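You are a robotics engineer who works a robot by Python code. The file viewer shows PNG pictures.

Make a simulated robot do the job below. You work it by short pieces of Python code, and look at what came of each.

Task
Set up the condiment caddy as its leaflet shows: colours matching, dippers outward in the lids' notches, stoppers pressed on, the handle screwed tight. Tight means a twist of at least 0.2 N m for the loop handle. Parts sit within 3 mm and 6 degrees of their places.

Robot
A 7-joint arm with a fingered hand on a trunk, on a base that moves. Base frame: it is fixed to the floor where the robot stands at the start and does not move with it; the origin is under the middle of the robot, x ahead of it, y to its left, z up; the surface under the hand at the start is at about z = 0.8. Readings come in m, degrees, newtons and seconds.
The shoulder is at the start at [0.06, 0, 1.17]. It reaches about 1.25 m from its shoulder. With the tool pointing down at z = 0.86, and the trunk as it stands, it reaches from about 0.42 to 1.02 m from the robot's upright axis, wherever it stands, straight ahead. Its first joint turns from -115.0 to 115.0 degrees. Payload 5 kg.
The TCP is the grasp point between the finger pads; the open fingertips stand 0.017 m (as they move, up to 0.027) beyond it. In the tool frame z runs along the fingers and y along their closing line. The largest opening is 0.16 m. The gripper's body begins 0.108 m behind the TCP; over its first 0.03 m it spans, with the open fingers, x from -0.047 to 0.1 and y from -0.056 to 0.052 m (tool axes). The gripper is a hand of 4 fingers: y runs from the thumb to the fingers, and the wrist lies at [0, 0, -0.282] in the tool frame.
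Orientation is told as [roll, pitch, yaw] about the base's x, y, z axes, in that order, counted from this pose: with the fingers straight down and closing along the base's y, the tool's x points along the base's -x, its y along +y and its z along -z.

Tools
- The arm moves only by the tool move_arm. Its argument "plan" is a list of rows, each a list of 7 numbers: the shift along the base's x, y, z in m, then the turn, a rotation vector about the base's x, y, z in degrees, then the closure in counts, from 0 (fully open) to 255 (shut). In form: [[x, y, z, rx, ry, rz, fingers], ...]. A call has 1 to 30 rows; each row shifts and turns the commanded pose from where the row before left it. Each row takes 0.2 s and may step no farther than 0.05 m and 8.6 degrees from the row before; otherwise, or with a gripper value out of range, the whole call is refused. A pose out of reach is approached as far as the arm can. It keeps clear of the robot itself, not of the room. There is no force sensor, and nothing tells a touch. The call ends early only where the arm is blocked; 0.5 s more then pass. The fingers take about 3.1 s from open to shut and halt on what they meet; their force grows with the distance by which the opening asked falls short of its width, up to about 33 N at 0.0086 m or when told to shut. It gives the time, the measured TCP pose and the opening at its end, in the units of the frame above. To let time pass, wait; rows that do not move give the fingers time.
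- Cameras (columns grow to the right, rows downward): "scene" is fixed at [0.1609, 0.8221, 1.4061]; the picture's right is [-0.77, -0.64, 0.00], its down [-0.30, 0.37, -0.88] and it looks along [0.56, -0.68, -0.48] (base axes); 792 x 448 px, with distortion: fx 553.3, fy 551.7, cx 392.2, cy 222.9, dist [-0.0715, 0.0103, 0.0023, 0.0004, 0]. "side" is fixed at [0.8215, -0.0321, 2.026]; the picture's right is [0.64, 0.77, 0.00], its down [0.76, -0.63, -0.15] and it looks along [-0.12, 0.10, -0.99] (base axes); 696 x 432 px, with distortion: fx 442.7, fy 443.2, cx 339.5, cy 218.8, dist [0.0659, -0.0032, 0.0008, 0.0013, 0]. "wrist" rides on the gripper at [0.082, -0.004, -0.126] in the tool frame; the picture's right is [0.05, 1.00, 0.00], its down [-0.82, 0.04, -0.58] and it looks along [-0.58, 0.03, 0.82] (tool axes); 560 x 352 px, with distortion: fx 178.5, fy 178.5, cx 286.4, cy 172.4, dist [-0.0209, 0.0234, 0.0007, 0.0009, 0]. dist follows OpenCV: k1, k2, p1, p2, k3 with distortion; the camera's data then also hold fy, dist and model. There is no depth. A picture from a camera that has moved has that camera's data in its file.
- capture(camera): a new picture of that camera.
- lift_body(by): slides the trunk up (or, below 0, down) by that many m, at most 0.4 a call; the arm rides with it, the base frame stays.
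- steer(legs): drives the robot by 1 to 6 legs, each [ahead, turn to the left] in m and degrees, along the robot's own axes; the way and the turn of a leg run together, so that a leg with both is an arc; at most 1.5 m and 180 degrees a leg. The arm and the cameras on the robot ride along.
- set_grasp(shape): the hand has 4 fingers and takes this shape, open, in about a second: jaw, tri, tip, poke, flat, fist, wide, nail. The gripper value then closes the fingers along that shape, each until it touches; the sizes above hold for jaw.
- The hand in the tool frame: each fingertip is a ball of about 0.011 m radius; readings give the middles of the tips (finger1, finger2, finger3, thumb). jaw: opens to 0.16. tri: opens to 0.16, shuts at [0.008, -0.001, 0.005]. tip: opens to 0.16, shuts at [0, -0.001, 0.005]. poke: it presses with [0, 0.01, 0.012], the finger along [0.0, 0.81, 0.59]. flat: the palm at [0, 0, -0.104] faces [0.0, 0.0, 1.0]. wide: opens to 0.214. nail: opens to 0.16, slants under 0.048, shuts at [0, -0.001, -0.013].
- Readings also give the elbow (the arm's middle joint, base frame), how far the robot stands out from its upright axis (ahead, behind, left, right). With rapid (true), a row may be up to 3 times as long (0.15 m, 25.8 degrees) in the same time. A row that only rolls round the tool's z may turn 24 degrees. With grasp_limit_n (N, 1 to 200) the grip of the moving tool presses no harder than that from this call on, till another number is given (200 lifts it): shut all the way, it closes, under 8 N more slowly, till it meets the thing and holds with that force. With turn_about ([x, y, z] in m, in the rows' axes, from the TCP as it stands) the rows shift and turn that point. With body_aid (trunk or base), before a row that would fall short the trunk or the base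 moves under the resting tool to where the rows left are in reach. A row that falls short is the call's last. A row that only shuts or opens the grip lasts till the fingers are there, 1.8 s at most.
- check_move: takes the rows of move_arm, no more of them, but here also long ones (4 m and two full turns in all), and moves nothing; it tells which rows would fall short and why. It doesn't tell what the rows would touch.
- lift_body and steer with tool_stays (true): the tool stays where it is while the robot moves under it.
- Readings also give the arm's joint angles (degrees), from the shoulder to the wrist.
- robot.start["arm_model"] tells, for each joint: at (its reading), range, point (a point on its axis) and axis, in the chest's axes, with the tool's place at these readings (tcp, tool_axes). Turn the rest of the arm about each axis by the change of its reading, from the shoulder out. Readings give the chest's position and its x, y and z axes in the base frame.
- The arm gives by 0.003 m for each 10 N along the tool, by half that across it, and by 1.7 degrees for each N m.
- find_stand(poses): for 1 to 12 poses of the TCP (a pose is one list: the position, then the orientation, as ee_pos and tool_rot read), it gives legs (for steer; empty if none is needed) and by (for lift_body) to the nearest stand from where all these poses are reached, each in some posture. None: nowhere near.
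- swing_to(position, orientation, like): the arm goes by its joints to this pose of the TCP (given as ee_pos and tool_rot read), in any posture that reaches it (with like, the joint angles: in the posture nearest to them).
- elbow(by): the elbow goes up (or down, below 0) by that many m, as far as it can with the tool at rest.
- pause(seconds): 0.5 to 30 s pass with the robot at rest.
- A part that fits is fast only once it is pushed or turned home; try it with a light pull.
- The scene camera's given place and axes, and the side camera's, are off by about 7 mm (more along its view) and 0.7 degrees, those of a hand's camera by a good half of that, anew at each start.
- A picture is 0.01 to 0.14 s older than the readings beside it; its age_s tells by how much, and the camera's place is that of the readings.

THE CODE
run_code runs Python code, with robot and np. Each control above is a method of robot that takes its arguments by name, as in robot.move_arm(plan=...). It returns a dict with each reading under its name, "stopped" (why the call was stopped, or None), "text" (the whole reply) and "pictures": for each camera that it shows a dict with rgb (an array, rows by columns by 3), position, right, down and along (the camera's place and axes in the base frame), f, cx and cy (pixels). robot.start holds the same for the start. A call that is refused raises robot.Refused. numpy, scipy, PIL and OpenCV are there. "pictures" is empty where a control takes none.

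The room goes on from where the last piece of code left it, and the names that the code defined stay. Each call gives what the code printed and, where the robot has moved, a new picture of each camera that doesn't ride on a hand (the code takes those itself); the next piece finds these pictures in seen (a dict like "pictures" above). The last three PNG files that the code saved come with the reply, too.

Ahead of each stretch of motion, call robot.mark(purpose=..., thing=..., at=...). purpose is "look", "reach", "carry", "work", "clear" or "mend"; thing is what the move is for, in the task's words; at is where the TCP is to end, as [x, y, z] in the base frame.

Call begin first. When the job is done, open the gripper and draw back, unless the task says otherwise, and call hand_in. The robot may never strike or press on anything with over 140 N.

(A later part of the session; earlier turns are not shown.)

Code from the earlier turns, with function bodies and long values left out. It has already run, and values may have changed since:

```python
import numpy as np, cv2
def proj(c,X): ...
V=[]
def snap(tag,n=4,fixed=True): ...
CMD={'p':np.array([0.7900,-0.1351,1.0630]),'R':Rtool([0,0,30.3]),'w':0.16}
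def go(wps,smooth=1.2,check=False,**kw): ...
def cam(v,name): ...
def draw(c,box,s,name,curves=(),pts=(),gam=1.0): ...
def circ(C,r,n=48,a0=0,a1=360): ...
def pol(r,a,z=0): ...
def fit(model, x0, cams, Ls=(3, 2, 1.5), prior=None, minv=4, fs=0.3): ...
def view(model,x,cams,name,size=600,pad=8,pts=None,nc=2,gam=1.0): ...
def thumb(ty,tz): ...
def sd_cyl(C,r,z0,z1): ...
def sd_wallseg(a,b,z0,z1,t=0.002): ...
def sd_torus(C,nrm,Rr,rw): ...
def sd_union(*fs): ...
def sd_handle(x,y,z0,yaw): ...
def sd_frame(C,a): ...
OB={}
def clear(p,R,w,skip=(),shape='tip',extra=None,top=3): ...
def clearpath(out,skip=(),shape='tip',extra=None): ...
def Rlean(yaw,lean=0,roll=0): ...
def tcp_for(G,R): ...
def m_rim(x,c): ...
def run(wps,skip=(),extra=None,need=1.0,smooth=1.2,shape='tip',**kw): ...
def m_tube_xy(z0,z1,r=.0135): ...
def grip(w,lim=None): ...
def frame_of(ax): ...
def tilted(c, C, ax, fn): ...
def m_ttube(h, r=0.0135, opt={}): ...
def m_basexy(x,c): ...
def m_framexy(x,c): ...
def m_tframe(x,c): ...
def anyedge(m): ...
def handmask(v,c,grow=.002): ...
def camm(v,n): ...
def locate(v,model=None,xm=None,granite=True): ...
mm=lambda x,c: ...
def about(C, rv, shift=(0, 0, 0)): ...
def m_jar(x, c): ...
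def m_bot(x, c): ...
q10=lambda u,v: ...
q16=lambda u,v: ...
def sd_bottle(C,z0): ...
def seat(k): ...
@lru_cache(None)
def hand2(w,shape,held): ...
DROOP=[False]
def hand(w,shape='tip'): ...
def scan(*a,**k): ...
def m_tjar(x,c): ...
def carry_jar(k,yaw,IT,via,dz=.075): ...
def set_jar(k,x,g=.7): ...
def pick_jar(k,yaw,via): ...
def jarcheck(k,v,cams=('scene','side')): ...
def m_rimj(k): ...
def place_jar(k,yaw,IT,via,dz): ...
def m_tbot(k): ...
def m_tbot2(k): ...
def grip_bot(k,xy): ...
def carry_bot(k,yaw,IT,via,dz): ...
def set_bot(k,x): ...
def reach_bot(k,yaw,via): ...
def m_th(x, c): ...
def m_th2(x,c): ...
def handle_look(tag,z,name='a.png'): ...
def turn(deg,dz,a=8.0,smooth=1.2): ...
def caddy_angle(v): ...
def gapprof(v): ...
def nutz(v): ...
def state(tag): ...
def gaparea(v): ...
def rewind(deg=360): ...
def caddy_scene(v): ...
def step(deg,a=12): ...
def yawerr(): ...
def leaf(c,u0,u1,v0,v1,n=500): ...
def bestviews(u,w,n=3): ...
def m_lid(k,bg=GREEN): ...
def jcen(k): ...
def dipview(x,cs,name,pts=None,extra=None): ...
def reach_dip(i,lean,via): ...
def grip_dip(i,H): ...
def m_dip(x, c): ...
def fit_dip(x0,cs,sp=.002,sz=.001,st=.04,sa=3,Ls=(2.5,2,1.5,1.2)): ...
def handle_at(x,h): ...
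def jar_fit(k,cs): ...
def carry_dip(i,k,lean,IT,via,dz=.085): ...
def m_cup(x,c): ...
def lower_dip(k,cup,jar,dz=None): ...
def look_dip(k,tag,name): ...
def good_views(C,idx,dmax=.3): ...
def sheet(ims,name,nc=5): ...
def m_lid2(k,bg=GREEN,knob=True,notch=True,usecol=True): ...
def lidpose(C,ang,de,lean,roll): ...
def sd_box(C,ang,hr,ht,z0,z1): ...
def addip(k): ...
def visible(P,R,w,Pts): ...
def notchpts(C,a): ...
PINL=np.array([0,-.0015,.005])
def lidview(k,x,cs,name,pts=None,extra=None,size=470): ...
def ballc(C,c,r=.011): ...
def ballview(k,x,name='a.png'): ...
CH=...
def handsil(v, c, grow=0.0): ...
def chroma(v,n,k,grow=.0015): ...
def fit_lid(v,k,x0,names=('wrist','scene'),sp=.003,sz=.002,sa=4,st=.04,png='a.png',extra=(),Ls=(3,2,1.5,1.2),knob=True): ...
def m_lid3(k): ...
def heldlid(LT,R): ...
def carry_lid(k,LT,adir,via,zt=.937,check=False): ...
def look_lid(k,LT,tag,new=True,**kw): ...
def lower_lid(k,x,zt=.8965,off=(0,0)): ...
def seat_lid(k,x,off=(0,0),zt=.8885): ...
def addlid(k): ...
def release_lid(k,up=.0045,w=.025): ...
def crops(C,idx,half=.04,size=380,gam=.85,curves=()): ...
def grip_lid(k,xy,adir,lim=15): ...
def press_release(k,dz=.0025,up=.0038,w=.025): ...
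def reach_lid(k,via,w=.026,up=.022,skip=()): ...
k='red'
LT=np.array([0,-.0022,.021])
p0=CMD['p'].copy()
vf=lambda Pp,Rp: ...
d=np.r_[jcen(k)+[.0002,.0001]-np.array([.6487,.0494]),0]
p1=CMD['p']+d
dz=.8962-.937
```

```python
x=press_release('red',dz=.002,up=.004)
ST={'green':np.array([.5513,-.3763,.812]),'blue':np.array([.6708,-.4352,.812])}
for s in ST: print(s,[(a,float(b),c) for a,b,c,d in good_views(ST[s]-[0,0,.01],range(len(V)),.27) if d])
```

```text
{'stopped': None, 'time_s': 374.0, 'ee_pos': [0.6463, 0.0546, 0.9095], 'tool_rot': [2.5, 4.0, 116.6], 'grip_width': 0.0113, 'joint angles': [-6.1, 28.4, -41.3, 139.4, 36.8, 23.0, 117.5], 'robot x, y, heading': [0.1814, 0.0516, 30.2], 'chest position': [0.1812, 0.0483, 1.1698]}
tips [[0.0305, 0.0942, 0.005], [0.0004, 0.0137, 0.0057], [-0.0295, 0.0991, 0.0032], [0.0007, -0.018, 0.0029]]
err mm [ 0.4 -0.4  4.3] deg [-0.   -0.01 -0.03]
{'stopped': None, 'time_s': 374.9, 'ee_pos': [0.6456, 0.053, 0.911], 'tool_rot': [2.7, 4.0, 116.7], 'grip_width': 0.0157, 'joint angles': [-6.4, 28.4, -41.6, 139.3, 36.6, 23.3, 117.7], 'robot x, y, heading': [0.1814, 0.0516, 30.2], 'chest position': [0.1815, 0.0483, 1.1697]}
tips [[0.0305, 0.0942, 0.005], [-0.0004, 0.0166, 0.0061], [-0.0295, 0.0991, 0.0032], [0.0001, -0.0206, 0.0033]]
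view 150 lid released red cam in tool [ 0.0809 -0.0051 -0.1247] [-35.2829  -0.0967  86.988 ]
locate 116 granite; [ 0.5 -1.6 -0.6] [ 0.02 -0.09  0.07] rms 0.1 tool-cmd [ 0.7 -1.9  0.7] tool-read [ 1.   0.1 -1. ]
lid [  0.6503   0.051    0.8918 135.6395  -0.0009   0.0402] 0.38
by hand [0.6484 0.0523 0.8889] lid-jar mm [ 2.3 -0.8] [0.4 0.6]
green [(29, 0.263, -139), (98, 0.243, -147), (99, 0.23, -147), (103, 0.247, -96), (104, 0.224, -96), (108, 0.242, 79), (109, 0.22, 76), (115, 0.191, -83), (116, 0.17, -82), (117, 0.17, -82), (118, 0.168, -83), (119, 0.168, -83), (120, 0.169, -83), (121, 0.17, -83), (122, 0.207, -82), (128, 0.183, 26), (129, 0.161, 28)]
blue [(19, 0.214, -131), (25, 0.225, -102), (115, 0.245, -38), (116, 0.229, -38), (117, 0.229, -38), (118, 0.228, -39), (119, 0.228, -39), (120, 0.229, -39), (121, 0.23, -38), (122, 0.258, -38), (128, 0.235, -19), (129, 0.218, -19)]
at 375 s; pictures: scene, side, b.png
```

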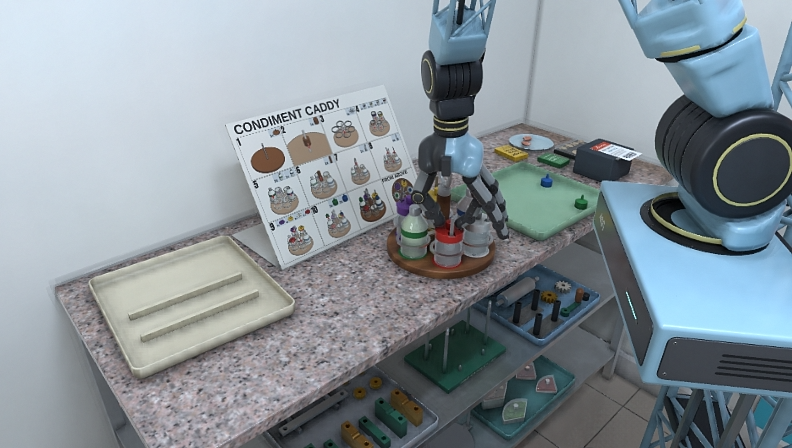

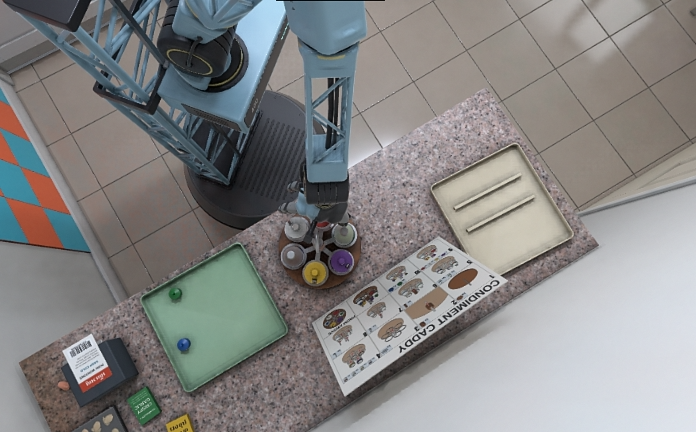

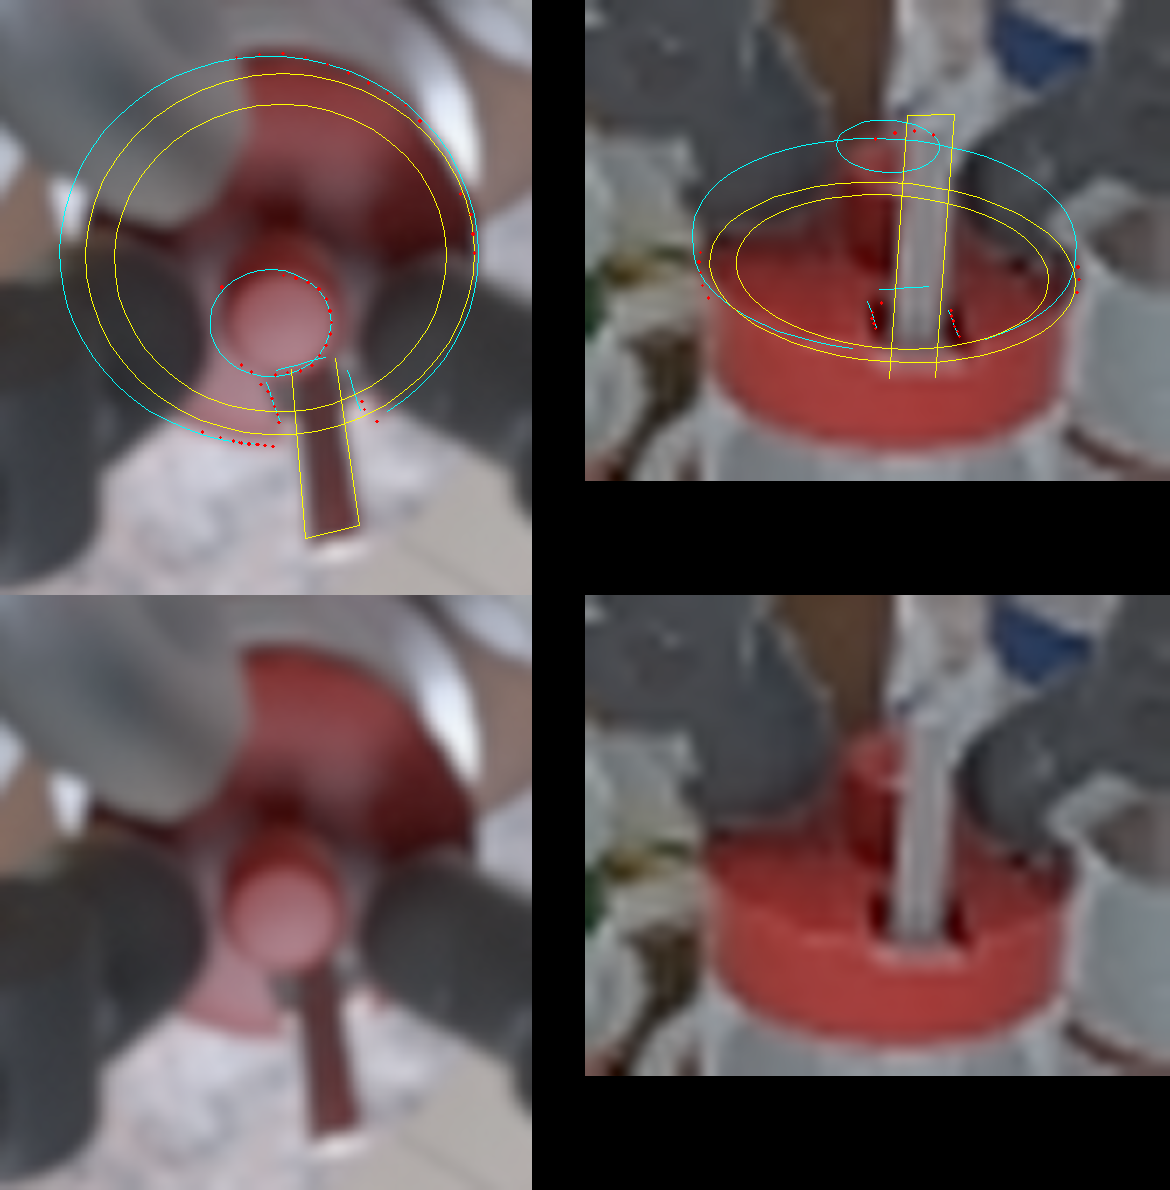

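```python
ims=crops(ST['green']+[0,0,.005],[115,116,128,129,99,camm(V[-1],'scene')],.035,400)+crops(ST['blue']+[0,0,.005],[108,109,115,129,19,camm(V[-1],'scene')],.035,400)
sheet(ims,'a.png',6)
draw(cam(V[-2],'scene'),[260,170,420,265],10,'b.png',(),(),.9)
draw(camm(V[123],'wrist'),[100,150,480,352],4,'c.png',(),(),.8)
```

```text
at 375 s; pictures: a.png, b.png, c.png
```

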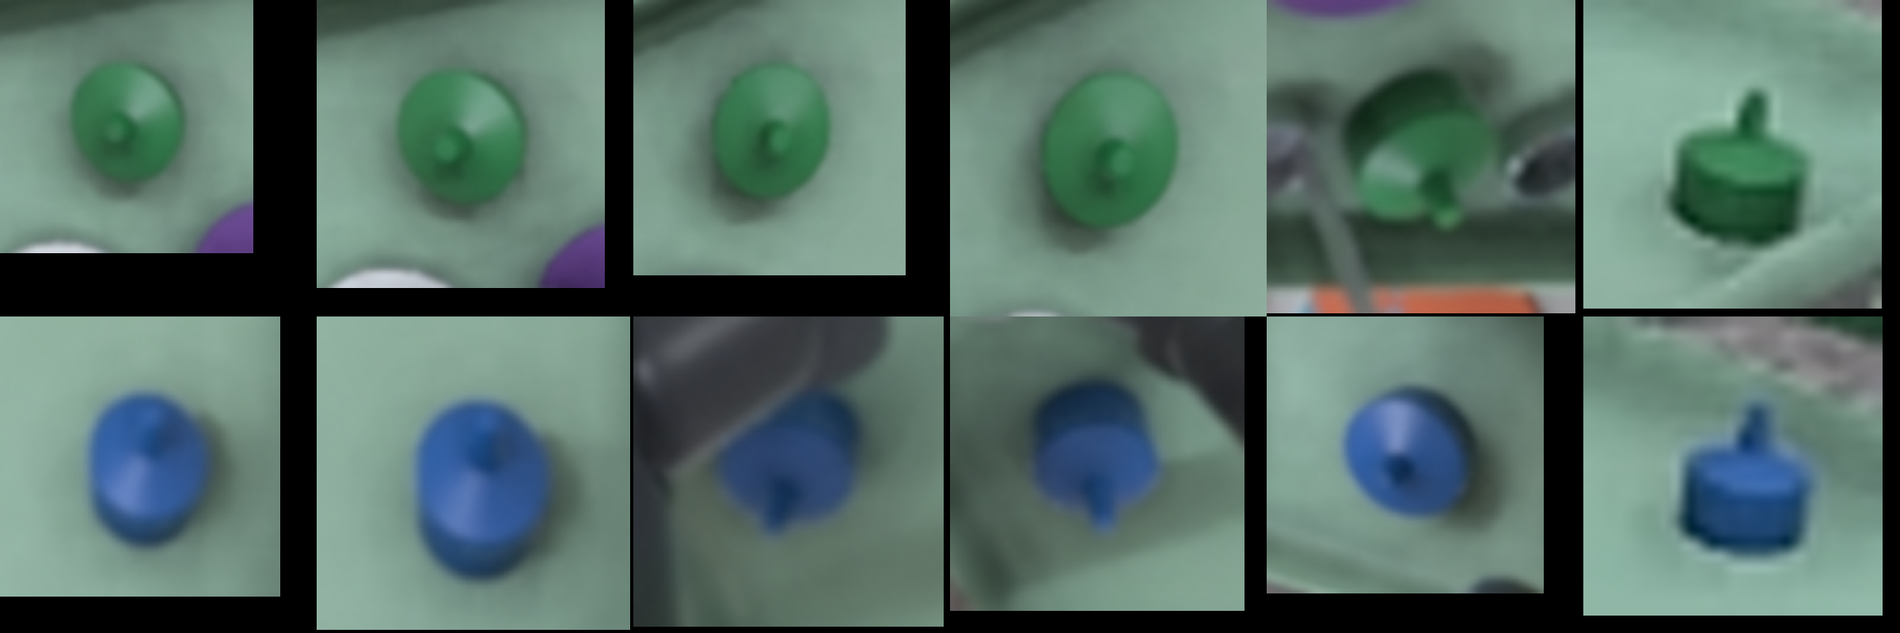

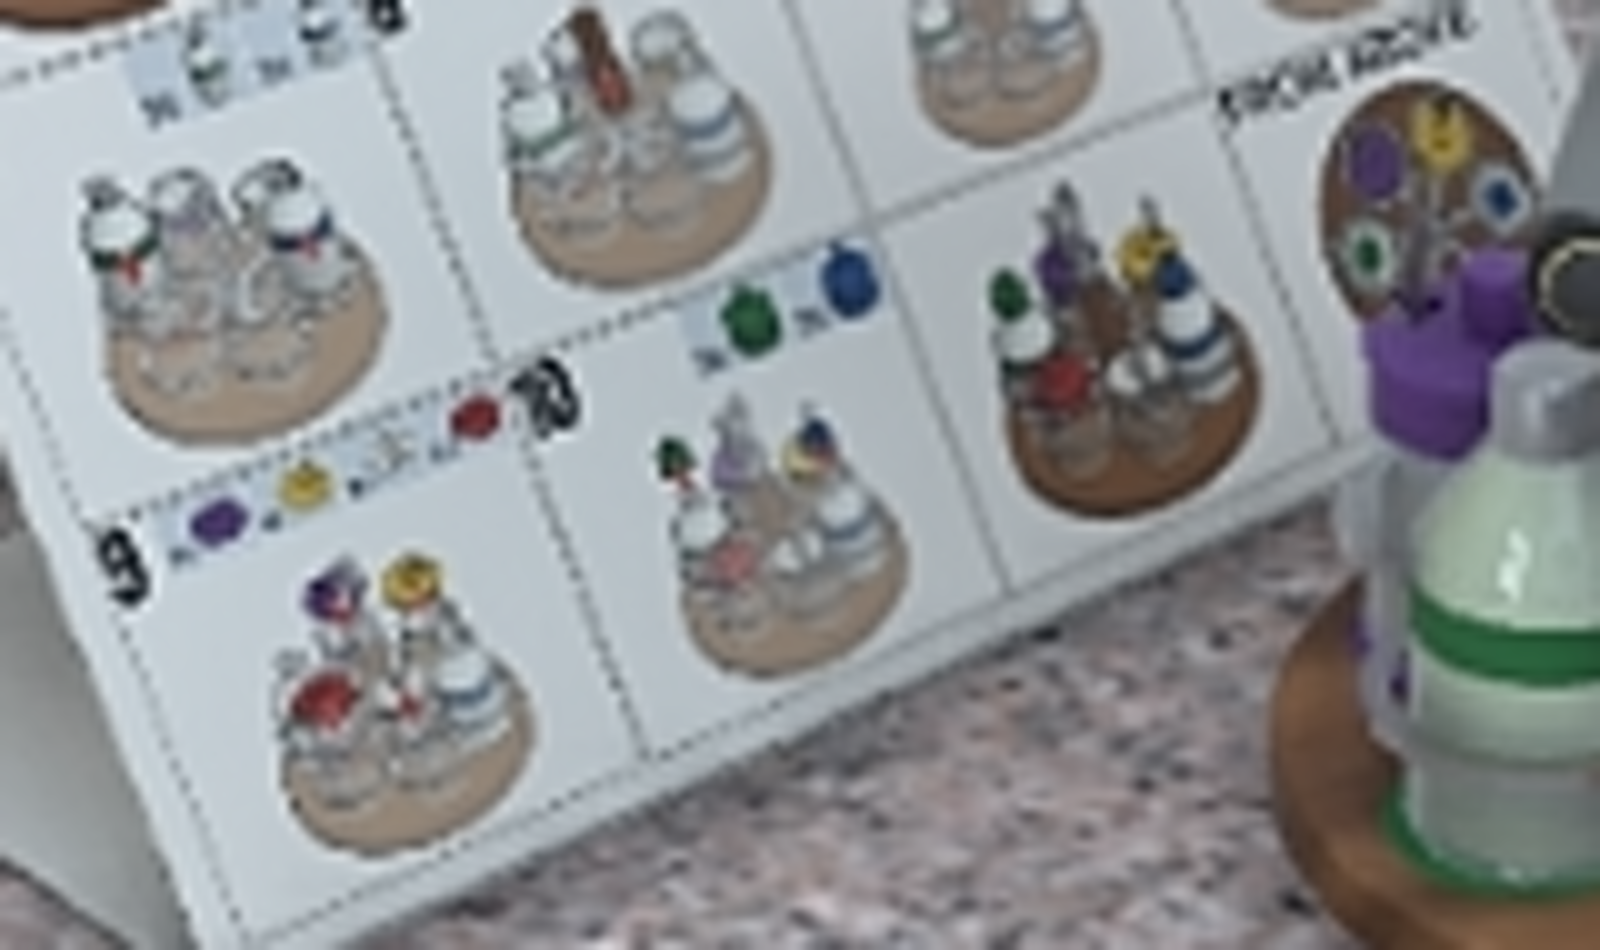

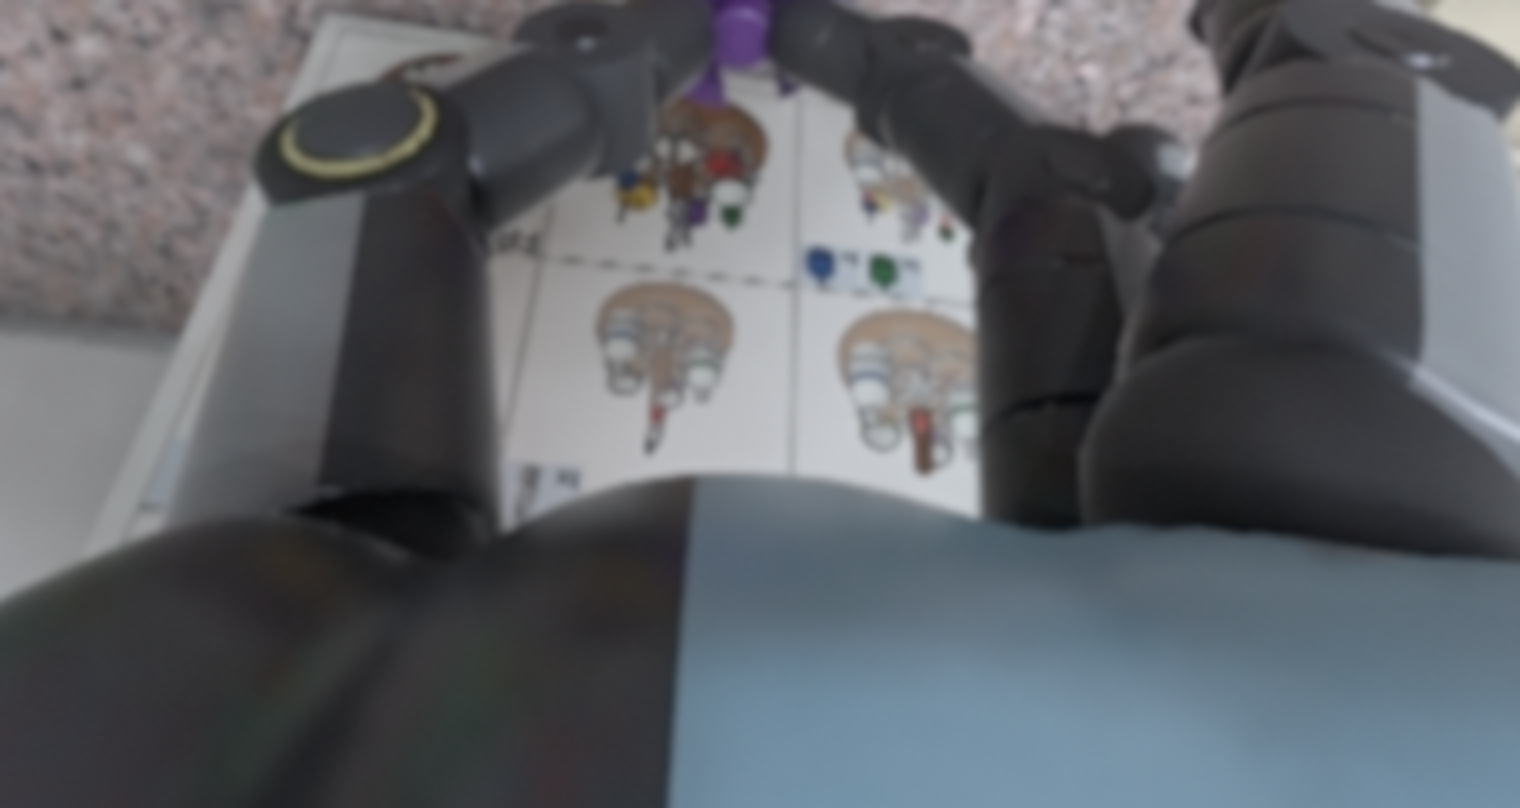

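```python
SD=dict(r=.015,h=.016,rs=.0035,hs=.032)
def m_stop(spout=True):
    def m(x,c): # bottom centre xyz, tx, ty, [r,h,rs,hs]
        r,h,rs,hs=(x[5:9] if len(x)>5 else SD.values())
        def fn(cl):
            cp=cl['position'];a=np.degrees(np.arctan2(cp[1],cp[0]));dh=np.hypot(*cp[:2]);Z={'ref':np.array([0,0,h/2]),'sign':-1}
            al=np.degrees(np.arccos(min(r/dh,1))) if dh>r else 0
            Pp=circ([0,0,0],r,48,a+al+3,a+360-al-3);Pp[:,2]=h;out=[(Pp,Z)]
            out.append((circ([0,0,0],r,20,a-al+3,a+al-3),{**Z,'keep':np.ones(20,bool)*(al>10)}))
            for sg in(1,-1): out.append((np.linspace(pol(r,a+sg*al,.002),pol(r,a+sg*al,h-.002),6),{**Z,'keep':np.ones(6,bool)*(dh/cp[2]>.4)}))
            Zs={'ref':np.array([0,0,hs-.004]),'sign':-1,'keep':np.ones(5,bool)*((hs-.006-h)*dh/cp[2]>r*.9)}
            for sg in(1,-1): out.append((np.linspace(pol(rs,a+sg*90,hs-.006),pol(rs,a+sg*90,hs-.001),5),Zs))
            out.append((circ([0,0,hs],rs,5,a+140,a+220),Zs))
            return out
        return tilted(c,x[:3],np.array([x[3],x[4],1]),fn)
    return m
CH['green']=[-1,.55,-.3];CH['blue']=[-.8,-.4,.8]
def schroma(v,n,k):
    c=chroma(v,n,k);return c
SF={};ims=[]
for s,idx in (('green',[115,116,128,129,99,122]),('blue',[108,109,103,129,19,128])):
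    cs=[schroma(V[i],'wrist',s) for i in idx]+[schroma(V[-1],'scene',s)]
    x=fit(m_stop(),[*ST[s][:2],.802,0,0,*SD.values()],cs,Ls=(3,2,1.5),prior=[.004,.004,.001,1e-4,1e-4,.002,.003,.001,.004],minv=3);print(s,x,round(fit.rms,2));SF[s]=x
    for j in (1,3,4,6):
        c=dict(cs[j]);c['img']=c['rgb0'];ims+=view(m_stop(),x,[c],None,420,8,[fit.pts[j]],gam=.85)
sheet(ims,'a.png',4)
```

```text
green [ 0.5503 -0.376   0.804  -0.      0.      0.015   0.0139  0.0032  0.0293] 0.3
blue [ 0.6701 -0.4361  0.8034 -0.     -0.      0.0146  0.015   0.0034  0.0297] 0.16
at 375 s; pictures: a.png
```

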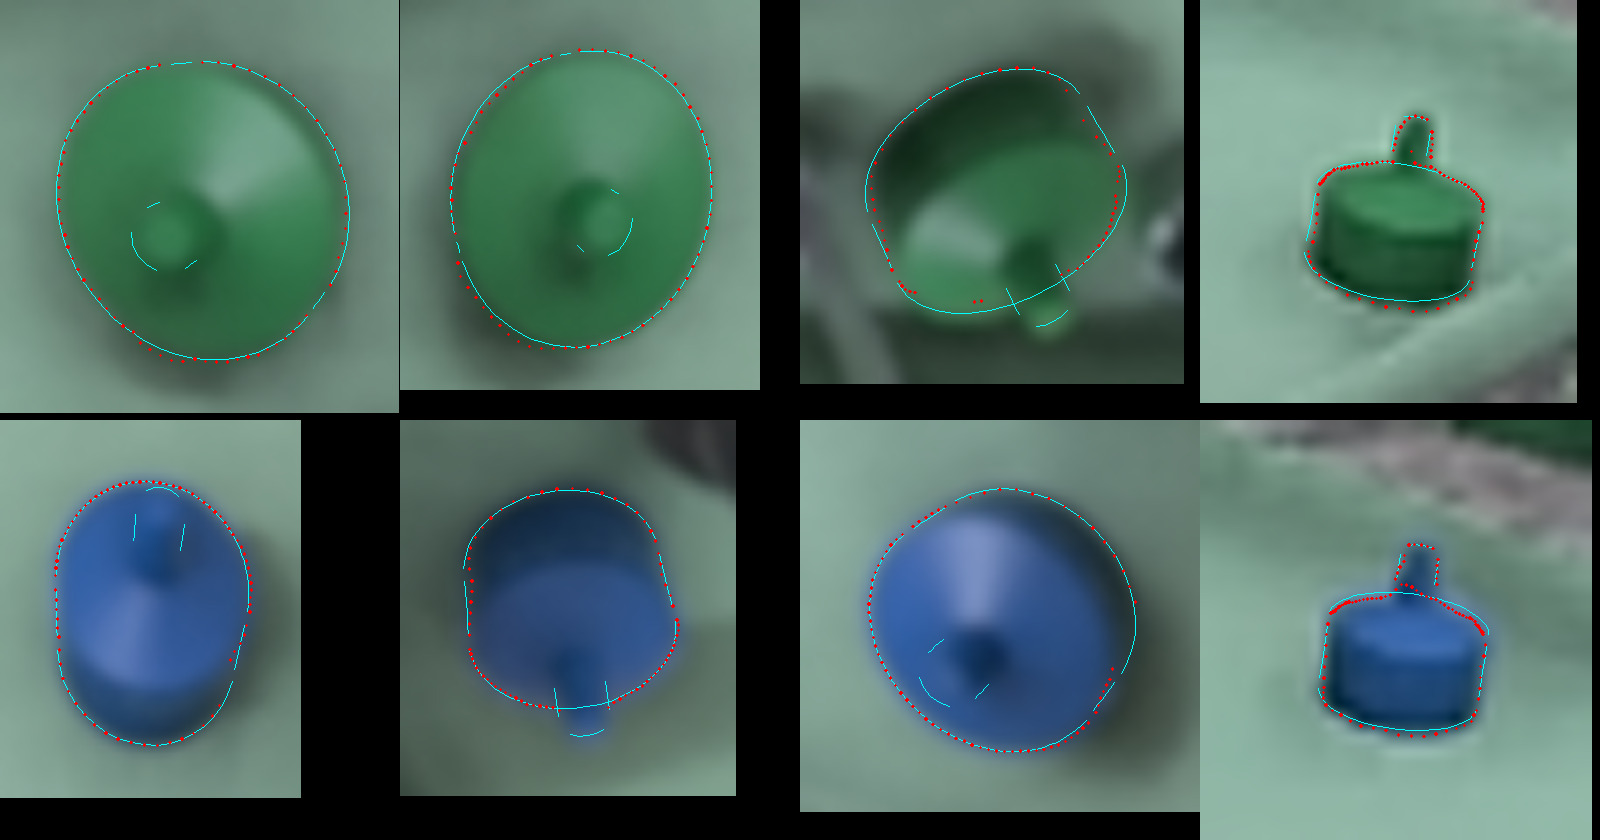

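```python
SD.update(r=.0148,h=.0152,rs=.0033,hs=.0305)
NK={'green':np.array([.7184,.0689,.921]),'blue':np.array([.6802,-.0714,.921])}
def nviews(C):
    o=[]
    for i in range(93,len(V)):
        v=V[i]
        if 'd' not in v: continue
        c=camm(v,'wrist');uv=proj(c,np.array([C]))[0];d=C-c['position']
        if (uv>20).all() and uv[0]<540 and uv[1]<330 and d@c['along']>0 and np.linalg.norm(d)<.25 and c['mask'][int(uv[1]),int(uv[0])]>0: o.append((i,round(float(np.linalg.norm(d)),3),int(np.degrees(np.arctan2(d[1],d[0]))),int(np.degrees(np.arctan2(np.hypot(*d[:2]),-d[2])))))
    return o
for s in NK: print(s,nviews(NK[s]))
```

```text
green [(95, 0.159, -114, 29), (96, 0.121, -114, 38), (97, 0.122, -114, 38), (105, 0.236, 107, 33), (106, 0.204, 106, 39), (107, 0.204, 106, 39), (123, 0.185, 76, 20), (124, 0.149, 76, 26), (125, 0.142, 77, 27), (126, 0.141, 76, 27), (127, 0.142, 77, 27), (130, 0.19, 84, 28), (131, 0.156, 84, 35), (132, 0.149, 83, 37), (133, 0.15, 83, 37), (147, 0.193, 67, 26), (148, 0.157, 66, 31), (149, 0.15, 66, 33), (150, 0.15, 66, 33)]
blue [(100, 0.159, 64, 28), (101, 0.122, 66, 37), (102, 0.122, 66, 37), (112, 0.237, -73, 33), (113, 0.197, -73, 41), (114, 0.198, -74, 41), (130, 0.176, -120, 18), (131, 0.139, -120, 24), (132, 0.132, -119, 26), (133, 0.132, -119, 25)]
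at 375 s; pictures: none, as the robot has not moved
```

```python
NV={'green':[95,97,107,123,127,133,150],'blue':[100,102,114,130,131,133,141]}
ims=[]
for s in NK:
    cur=[circ(NK[s],.0105),circ(NK[s]-[0,0,.017],.0105)]
    ims+=crops(NK[s]-[0,0,.007],NV[s],.022,300,.85,cur)+crops(NK[s]-[0,0,.007],NV[s],.022,300,.85)
sheet(ims,'a.png',7)
ims=[]
for s in NK:
    cur=[circ(NK[s],.0105),circ(NK[s]-[0,0,.017],.0105)]
    ims+=crops(NK[s]-[0,0,.007],[cam(V[142],'scene'),cam(V[142],'side')],.025,460,.85,cur)+crops(NK[s]-[0,0,.007],[cam(V[142],'scene'),cam(V[142],'side')],.025,460,.85)
sheet(ims,'b.png',4)
```

```text
at 375 s; pictures: a.png, b.png
```

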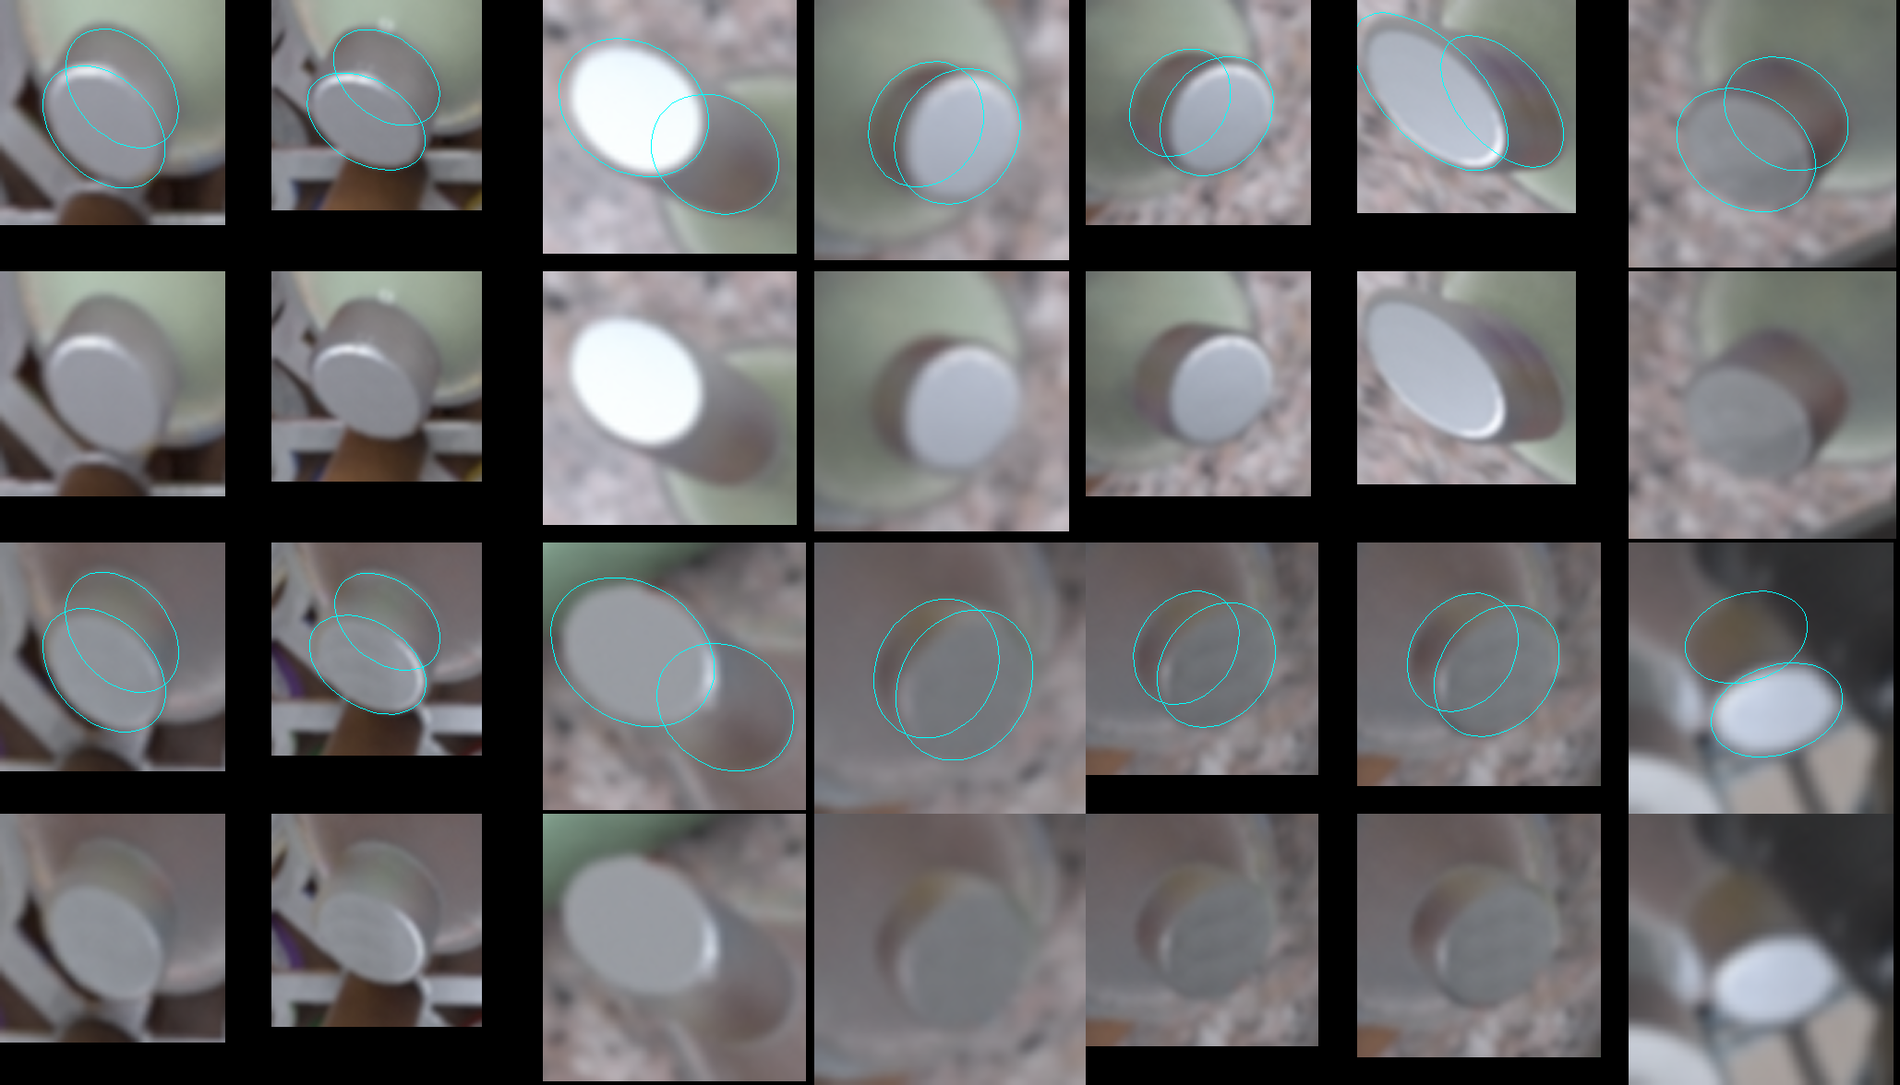

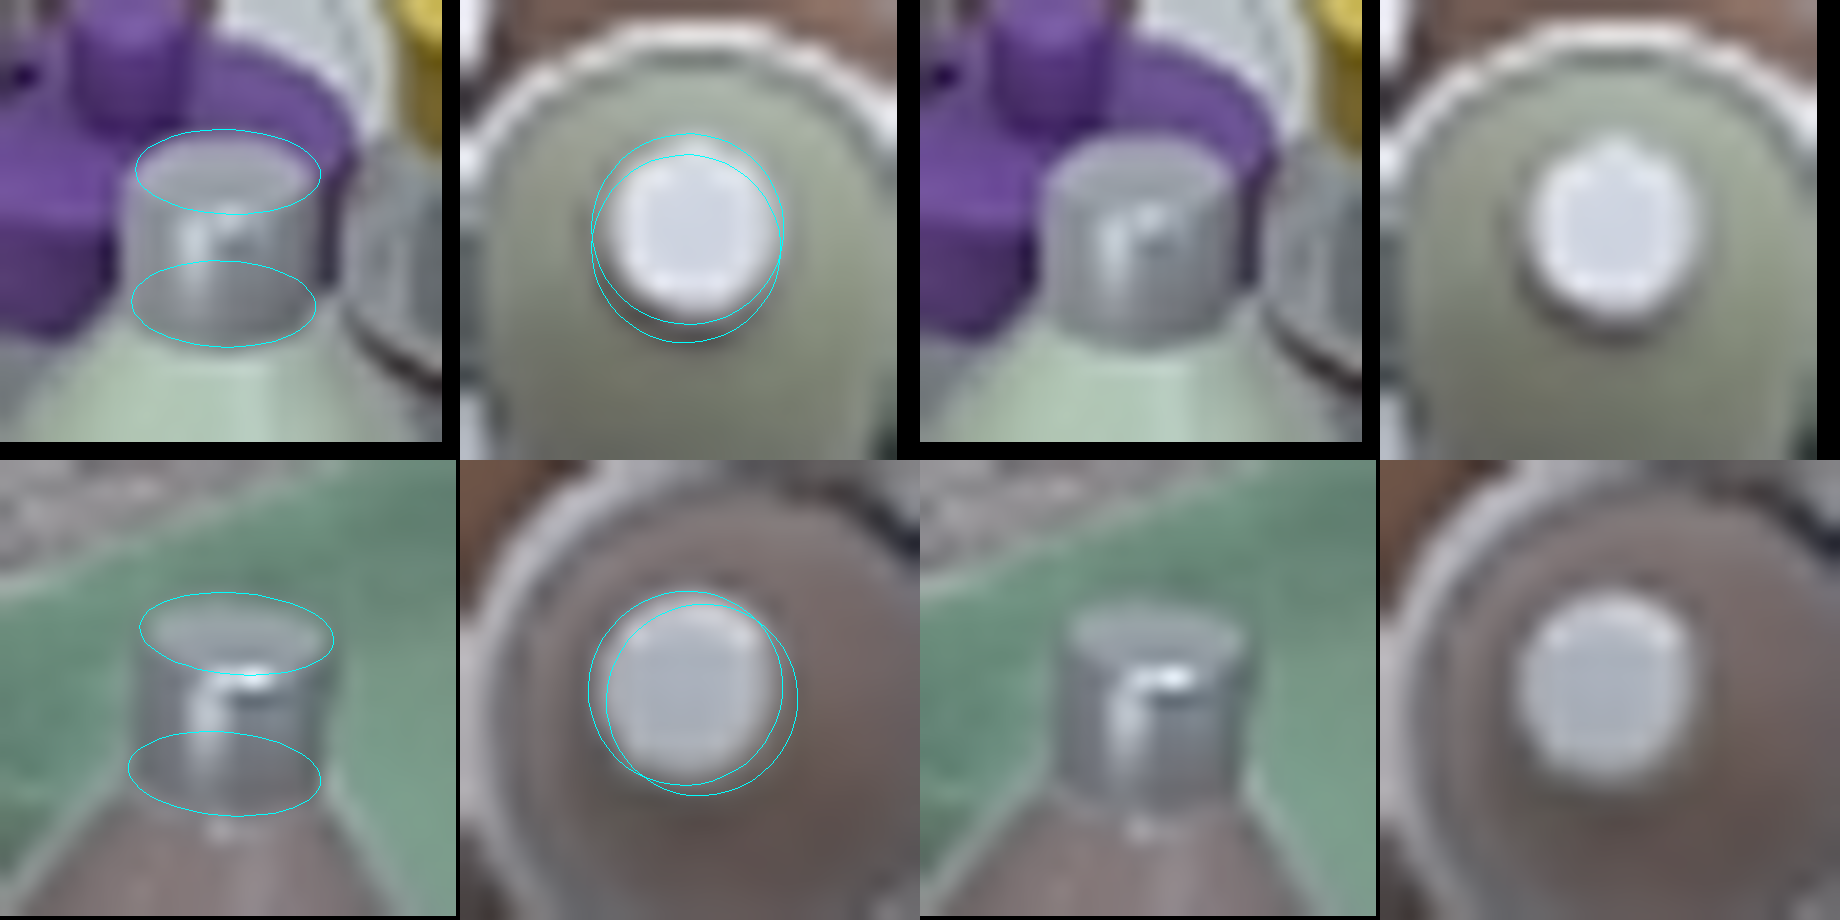

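```python
def m_neck(x,c):
    out=[(circ(x[:3],x[3],40),{'ref':x[:3],'sign':-1})]
    return out
for s,idx in (('green',[95,97,107,123,124,127,131,133]),('blue',[100,102,113,114,141,138])):
    cs=[camm(V[i],'wrist') for i in idx]+[cam(V[i],'side') for i in (142,144,146)]
    x=fit(m_neck,[*NK[s],.009],cs,Ls=(2,1.5,1.2),prior=[.002,.002,.002,.001],minv=4);print(s,x,round(fit.rms,2),seat(s));NK[s]=np.array(x[:3])
OB['stopper green']=sd_union(sd_cyl(SF['green'][:2],.015,.80,.82),sd_cyl(SF['green'][:2],.004,.80,.834));OB['stopper blue']=sd_union(sd_cyl(SF['blue'][:2],.015,.80,.82),sd_cyl(SF['blue'][:2],.004,.80,.834))
def stoppose(C,yaw,lean,roll):
    R=Rlean(yaw,lean,roll);return np.array(C)-R@PINL,R
for s in NK:
    print('==',s);row=[]
    for yaw in range(-280,81,15):
        best=[]
        for lean in (-10,0,10):
            Pp,Rp=stoppose([*NK[s][:2],.920],yaw,lean,-2.5);DROOP[0]=True;a=min(clear(Pp,Rp,.029,['bottle '+s],top=1)[0],clear(Pp,Rp,.042,['bottle '+s],top=1)[0]);DROOP[0]=False
            best.append((a[0],a[1]))
        Pg,Rg=stoppose([*SF[s][:2],.8165],yaw,0,-2.5);DROOP[0]=True;g=clear(Pg,Rg,.042,['stopper '+s,'floor'],top=1)[0];DROOP[0]=False
        print(yaw,best,'pick',g)
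```

```text
green [0.7182 0.0698 0.9201 0.0092] 0.32 [0.7191 0.0701 0.8487]
blue [ 0.6799 -0.0711  0.9205  0.0097] 0.17 [ 0.6799 -0.0707  0.8487]
== green
-280 [(1.7, 'dip red'), (2.5, 'dip red'), (4.2, 'dip red')] pick (-10.4, 'rimR', 'mid')
-265 [(-1.3, 'handle'), (10.1, 'handle'), (15.4, 'dip red')] pick (-10.4, 'rimR', 'mid')
-250 [(-15.6, 'handle'), (-6.6, 'handle'), (-0.7, 'dip red')] pick (-7.7, 'rimR', 'mid')
-235 [(-14.0, 'handle'), (-13.1, 'handle'), (-13.5, 'handle')] pick (-2.8, 'rimR', 'mid')
-220 [(-16.5, 'handle'), (-15.5, 'handle'), (-11.5, 'handle')] pick (2.8, 'rimR', 'idle')
-205 [(-13.7, 'handle'), (-15.5, 'handle'), (-17.2, 'handle')] pick (4.7, 'rimR', 'idle')
-190 [(-12.9, 'handle'), (-14.5, 'handle'), (-12.5, 'handle')] pick (0.6, 'rimR', 'idle')
-175 [(-16.0, 'handle'), (-14.6, 'handle'), (-15.7, 'handle')] pick (-8.4, 'rimR', 'idle')
-160 [(-12.0, 'handle'), (-16.2, 'handle'), (-14.5, 'handle')] pick (-0.0, 'rimR', 'idle')
-145 [(-3.1, 'dip purple'), (-0.4, 'handle'), (-11.0, 'handle')] pick (-4.5, 'rimR', 'idle')
-130 [(8.9, 'dip purple'), (9.2, 'dip purple'), (3.1, 'handle')] pick (-8.1, 'rimR', 'thumb')
-115 [(6.2, 'dip purple'), (5.1, 'dip purple'), (4.9, 'dip purple')] pick (-11.7, 'rimR', 'thumb')
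-100 [(6.2, 'dip purple'), (3.3, 'dip purple'), (0.1, 'dip purple')] pick (-12.7, 'rimR', 'thumb')
-85 [(20.3, 'top red'), (19.9, 'dip purple'), (15.7, 'dip purple')] pick (-11.9, 'rimR', 'thumb')
-70 [(20.1, 'top red'), (17.9, 'handle'), (6.6, 'handle')] pick (-8.5, 'rimR', 'thumb')
-55 [(12.4, 'handle'), (1.8, 'handle'), (-9.0, 'handle')] pick (-3.9, 'rimR', 'thumb')
-40 [(-4.3, 'handle'), (-14.7, 'handle'), (-15.2, 'handle')] pick (3.2, 'rimR', 'thumb')
-25 [(-19.2, 'handle'), (-12.0, 'handle'), (-6.6, 'handle')] pick (12.0, 'rimR', 'thumb')
-10 [(-10.9, 'handle'), (-4.8, 'handle'), (-2.2, 'handle')] pick (-4.9, 'rimR', 'idle')
5 [(-5.4, 'handle'), (-0.9, 'handle'), (4.5, 'handle')] pick (3.6, 'rimR', 'idle')
20 [(1.3, 'handle'), (10.1, 'handle'), (20.0, 'handle')] pick (2.9, 'rimR', 'idle')
35 [(15.1, 'handle'), (21.1, 'top purple'), (21.1, 'top purple')] pick (-3.4, 'rimR', 'idle')
50 [(18.2, 'handle'), (20.8, 'top purple'), (20.8, 'top purple')] pick (-7.3, 'rimR', 'mid')
65 [(5.1, 'dip red'), (8.4, 'dip red'), (11.4, 'dip red')] pick (-10.4, 'rimR', 'mid')
80 [(1.7, 'dip red'), (2.5, 'dip red'), (4.2, 'dip red')] pick (-10.4, 'rimR', 'mid')
== blue
-280 [(7.2, 'dip white'), (4.4, 'dip white'), (1.2, 'dip white')] pick (-2.3, 'stopper green', 'idle')
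-265 [(20.5, 'top yellow'), (20.5, 'top yellow'), (16.7, 'dip white')] pick (-1.5, 'rimR', 'idle')
-250 [(20.3, 'top yellow'), (17.9, 'handle'), (6.7, 'handle')] pick (7.9, 'rimR', 'idle')
-235 [(12.3, 'handle'), (1.7, 'handle'), (-9.3, 'handle')] pick (-8.4, 'rimR', 'idle')
-220 [(-4.7, 'handle'), (-14.5, 'handle'), (-13.7, 'handle')] pick (-2.9, 'rimR', 'mid')
-205 [(-17.2, 'handle'), (-10.2, 'handle'), (-4.9, 'handle')] pick (-5.5, 'rimR', 'mid')
-190 [(-9.2, 'handle'), (-3.1, 'handle'), (-1.4, 'handle')] pick (-6.6, 'rimR', 'mid')
-175 [(-3.7, 'handle'), (0.5, 'handle'), (6.3, 'handle')] pick (-5.5, 'rimR', 'mid')
-160 [(2.9, 'handle'), (12.0, 'handle'), (21.9, 'handle')] pick (-3.0, 'rimR', 'mid')
-145 [(15.8, 'handle'), (20.9, 'top white'), (20.9, 'top white')] pick (-8.0, 'rimR', 'idle')
-130 [(18.7, 'handle'), (20.7, 'top white'), (20.7, 'top white')] pick (1.6, 'rimR', 'idle')
-115 [(4.7, 'dip yellow'), (8.1, 'dip yellow'), (11.1, 'dip yellow')] pick (-1.2, 'rimR', 'idle')
-100 [(1.4, 'dip yellow'), (2.2, 'dip yellow'), (3.9, 'dip yellow')] pick (-0.4, 'rimR', 'idle')
-85 [(-1.7, 'handle'), (9.9, 'handle'), (15.2, 'dip yellow')] pick (-1.1, 'rimR', 'idle')
-70 [(-17.4, 'handle'), (-7.1, 'handle'), (-1.2, 'dip yellow')] pick (0.9, 'rimR', 'idle')
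-55 [(-14.8, 'handle'), (-11.9, 'handle'), (-13.9, 'handle')] pick (1.6, 'rimR', 'thumb')
-40 [(-16.8, 'handle'), (-14.7, 'handle'), (-13.2, 'handle')] pick (-3.9, 'rimR', 'thumb')
-25 [(-12.6, 'handle'), (-15.1, 'handle'), (-16.1, 'handle')] pick (-6.8, 'rimR', 'thumb')
-10 [(-14.6, 'handle'), (-14.9, 'handle'), (-11.3, 'handle')] pick (-7.6, 'rimR', 'thumb')
5 [(-14.2, 'handle'), (-15.0, 'handle'), (-17.0, 'handle')] pick (-6.8, 'rimR', 'thumb')
20 [(-10.1, 'handle'), (-16.4, 'handle'), (-14.8, 'handle')] pick (-4.0, 'rimR', 'thumb')
35 [(-2.9, 'dip white'), (-0.2, 'dip white'), (-9.3, 'handle')] pick (1.5, 'rimR', 'thumb')
50 [(10.2, 'dip white'), (10.4, 'dip white'), (4.9, 'handle')] pick (-3.9, 'stopper green', 'idle')
65 [(5.9, 'dip white'), (4.6, 'dip white'), (4.3, 'dip white')] pick (13.2, 'stopper green', 'idle')
80 [(7.2, 'dip white'), (4.4, 'dip white'), (1.2, 'dip white')] pick (-2.3, 'stopper green', 'idle')
at 375 s; pictures: none, as the robot has not moved
```

```python
for s,pk,pl in (('green',range(-225,-189,5),range(-275,-254,5)),('blue',range(-265,-239,4),range(-270,-249,5))):
    for lean in (0,5):
      for roll in (-2.5,-5):
        o=[]
        for yaw in pk:
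            Pg,Rg=stoppose([*SF[s][:2],.8165],yaw,lean,roll);DROOP[0]=True;g=clear(Pg,Rg,.039,['stopper '+s,'floor'],top=1)[0];DROOP[0]=False;o.append((yaw,g[0],g[1][-5:]+':'+g[2][0]))
        o2=[]
        for yaw in pl:
            Pp,Rp=stoppose([*NK[s][:2],.918],yaw,lean,roll);DROOP[0]=True;a=min(clear(Pp,Rp,.029,['bottle '+s],top=1)[0],clear(Pp,Rp,.04,['bottle '+s],top=1)[0]);DROOP[0]=False;o2.append((yaw,a[0],a[1]))
        print(s,lean,roll,'\n  pick',o,'\n  place',o2)
```

```text
green 0 -2.5 
  pick [(-225, 0.9, 'rimR:i'), (-220, 2.8, 'rimR:i'), (-215, 4.2, 'rimR:i'), (-210, 4.8, 'rimR:i'), (-205, 4.7, 'rimR:i'), (-200, 0.1, 'rimR:i'), (-195, -1.7, 'rimR:i'), (-190, 0.6, 'rimR:i')] 
  place [(-275, 6.7, 'dip red'), (-270, 12.8, 'dip red'), (-265, 9.4, 'handle'), (-260, 4.2, 'handle'), (-255, -1.5, 'handle')]
green 0 -5 
  pick [(-225, 2.7, 'rimR:i'), (-220, 4.6, 'rimR:i'), (-215, 5.7, 'rimR:i'), (-210, 6.3, 'rimR:i'), (-205, 6.3, 'rimR:i'), (-200, 1.8, 'rimR:i'), (-195, 0.4, 'rimR:i'), (-190, 2.6, 'rimR:i')] 
  place [(-275, 7.6, 'dip red'), (-270, 13.5, 'dip red'), (-265, 8.8, 'handle'), (-260, 3.3, 'handle'), (-255, -2.2, 'handle')]
green 5 -2.5 
  pick [(-225, 1.9, 'rimR:m'), (-220, 3.7, 'rimR:i'), (-215, 5.0, 'rimR:i'), (-210, 5.7, 'rimR:i'), (-205, 5.0, 'rimR:i'), (-200, -0.6, 'rimR:i'), (-195, -2.8, 'rimR:i'), (-190, -0.5, 'rimR:i')] 
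  place [(-275, 6.8, 'dip red'), (-270, 12.6, 'dip red'), (-265, 14.8, 'handle'), (-260, 8.9, 'dip red'), (-255, 3.8, 'dip red')]
green 5 -5 
  pick [(-225, 2.8, 'rimR:m'), (-220, 5.3, 'rimR:m'), (-215, 7.0, 'rimR:i'), (-210, 7.5, 'rimR:i'), (-205, 5.8, 'rimR:i'), (-200, 1.0, 'rimR:i'), (-195, -0.9, 'rimR:i'), (-190, 1.1, 'rimR:i')] 
  place [(-275, 8.2, 'dip red'), (-270, 13.7, 'dip red'), (-265, 14.0, 'handle'), (-260, 8.7, 'handle'), (-255, 3.3, 'handle')]
blue 0 -2.5 
  pick [(-265, -1.5, 'rimR:i'), (-261, 4.2, 'rimR:i'), (-257, 9.2, 'rimR:i'), (-253, 11.5, 'rimR:i'), (-249, 6.2, 'rimR:i'), (-245, -0.6, 'rimR:i'), (-241, -7.2, 'rimR:i')] 
  place [(-270, 13.7, 'dip white'), (-265, 19.1, 'top yellow'), (-260, 18.9, 'top yellow'), (-255, 18.8, 'top yellow'), (-250, 17.7, 'handle')]
blue 0 -5 
  pick [(-265, -0.4, 'rimR:i'), (-261, 5.0, 'rimR:i'), (-257, 10.3, 'rimR:i'), (-253, 13.3, 'rimR:m'), (-249, 7.0, 'rimR:i'), (-245, 0.7, 'rimR:i'), (-241, -4.6, 'rimR:i')] 
  place [(-270, 15.0, 'dip white'), (-265, 17.9, 'top yellow'), (-260, 17.6, 'top yellow'), (-255, 17.6, 'top yellow'), (-250, 17.7, 'top yellow')]
blue 5 -2.5 
  pick [(-265, -1.2, 'rimR:i'), (-261, 4.4, 'rimR:i'), (-257, 9.5, 'rimR:i'), (-253, 10.0, 'rimR:i'), (-249, 6.1, 'rimR:i'), (-245, -0.7, 'rimR:i'), (-241, -7.3, 'rimR:i')] 
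  place [(-270, 11.8, 'dip white'), (-265, 18.0, 'dip white'), (-260, 18.8, 'top yellow'), (-255, 17.5, 'handle'), (-250, 12.4, 'handle')]
blue 5 -5 
  pick [(-265, 0.9, 'rimR:i'), (-261, 5.7, 'rimR:i'), (-257, 10.8, 'rimR:i'), (-253, 13.2, 'rimR:i'), (-249, 6.4, 'rimR:i'), (-245, -0.3, 'rimR:i'), (-241, -6.5, 'rimR:i')] 
  place [(-270, 13.2, 'dip white'), (-265, 17.9, 'top yellow'), (-260, 17.6, 'top yellow'), (-255, 17.5, 'handle'), (-250, 12.2, 'handle')]
at 375 s; pictures: none, as the robot has not moved
```

```python
SG={'green':(-211,-267,3,-3.5),'blue':(-254,-260,0,-3)};ZS=.8168
def fit_stop(v,s,x0,names=('wrist',),sp=.003,sz=1e-4,st=1e-4,png='a.png',extra=(),Ls=(2.5,2,1.5,1.2),dofit=True):
    cs=[chroma(v,n,s,.001) for n in names];m=m_stop()
    if dofit: x=fit(m,x0,cs,Ls=Ls,prior=[sp,sp,sz,st,st],minv=3);pts=fit.pts;print('stopper',x,round(fit.rms,2))
    else: x=np.array(x0,float);pts=[[]]*len(cs)
    if 'scene' not in names: cs.append(chroma(v,'scene',s));pts=list(pts)+[[]]
    ims=[];raw=[]
    for j,c in enumerate(cs):
        cc=dict(c);cc['img']=c['rgb0'];cur=[q for q,o in m(x,c)]+[(e,'yellow') for e in extra];uv=proj(c,np.concatenate([q for q,o in m(x,c)]+list(extra)));lo=uv.min(0)-12;hi=uv.max(0)+12;sc=max(1,int(600/(hi-lo).max()))
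        ims.append(draw(cc,[*lo,*hi],sc,None,cur,pts[j],.75));raw.append(draw(cc,[*lo,*hi],sc,None,(),(),.75))
    sheet(ims+raw,png,len(cs));return x
def reach_stop(s,via,w=.039,up=.028,skip=()):
    yw,_,lean,roll=SG[s];Pg,Rg=stoppose([*SF[s][:2],ZS],yw,lean,roll)
    wps=via+[dict(p=Pg+[0,0,.07],R=Rg,w=w),dict(p=Pg+[0,0,up],v=.02)]
    go(wps+[dict(p=Pg)],check=True)
    robot.mark(purpose='reach',thing=s+' stopper',at=Pg.tolist())
    DROOP[0]=True
    try: r=run(wps,need=2,skip=skip)
    finally: DROOP[0]=False
    if r is None: return
    v=snap('over stopper '+s);locate(v);print('before',SF[s][:2])
    return fit_stop(v,s,[*SF[s][:2],.803,0,0])
p0=CMD['p'].copy();s='green'
via=[dict(p=p0+[0,0,.001],T=1.5),dict(p=p0+[0,0,.03],v=.012),dict(p=p0+[-.012,-.003,.065],v=.03),dict(p=[.605,-.03,.995],R=Rlean(-238,3,-3),w=.032),dict(p=[.58,-.2,.975],R=Rlean(-222,3,-3.5),w=.039)]
x=reach_stop(s,via,skip=['top red'])
```

```text
21 rows every row is in reach
fingertips at the last pose, as now bent (base frame): [[0.525, -0.478, 0.829], [0.54, -0.395, 0.82], [0.471, -0.451, 0.828], [0.562, -0.358, 0.82]]
20 rows; clear [(5.8, 'jar red', 'thumb', 0), (8.5, 'dip red', 'mid', 0), (13.3, 'bottle green', 'thumb', 0), (14.1, 'dip white', 'idle', 0), (16.6, 'stopper green', 'thumb', 19)]
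{'stopped': None, 'time_s': 379.5, 'ee_pos': [0.5483, -0.3766, 0.8503], 'tool_rot': [3.1, 3.1, 149.3], 'grip_width': 0.037, 'joint angles': [48.8, 45.9, -43.8, 122.9, 62.7, 31.8, 12.0], 'robot x, y, heading': [0.1814, 0.0516, 30.2], 'chest position': [0.1811, 0.0487, 1.1693]}
tips [[0.0293, 0.1214, -0.0119], [0.0002, 0.0306, 0.0074], [-0.0295, 0.1247, -0.0148], [0.0001, -0.0323, 0.0042]]
err mm [-1.2  0.3  0.4] deg [ 0.29 -0.3   0.14]
view 151 over stopper green cam in tool [ 0.0823 -0.0031 -0.1258] [-35.3985   0.0795  86.9598]
locate 32 granite; [ 1.8 -0.7 -0.8] [-0.01  0.02  0.03] rms 0.13 tool-cmd [-0.  -1.4  0.6] tool-read [ 1.1 -1.6  0.1]
before [ 0.5503 -0.376 ]
stopper [ 0.5502 -0.3763  0.803   0.      0.    ] 0.14
at 380 s; pictures: scene, side, a.png
```

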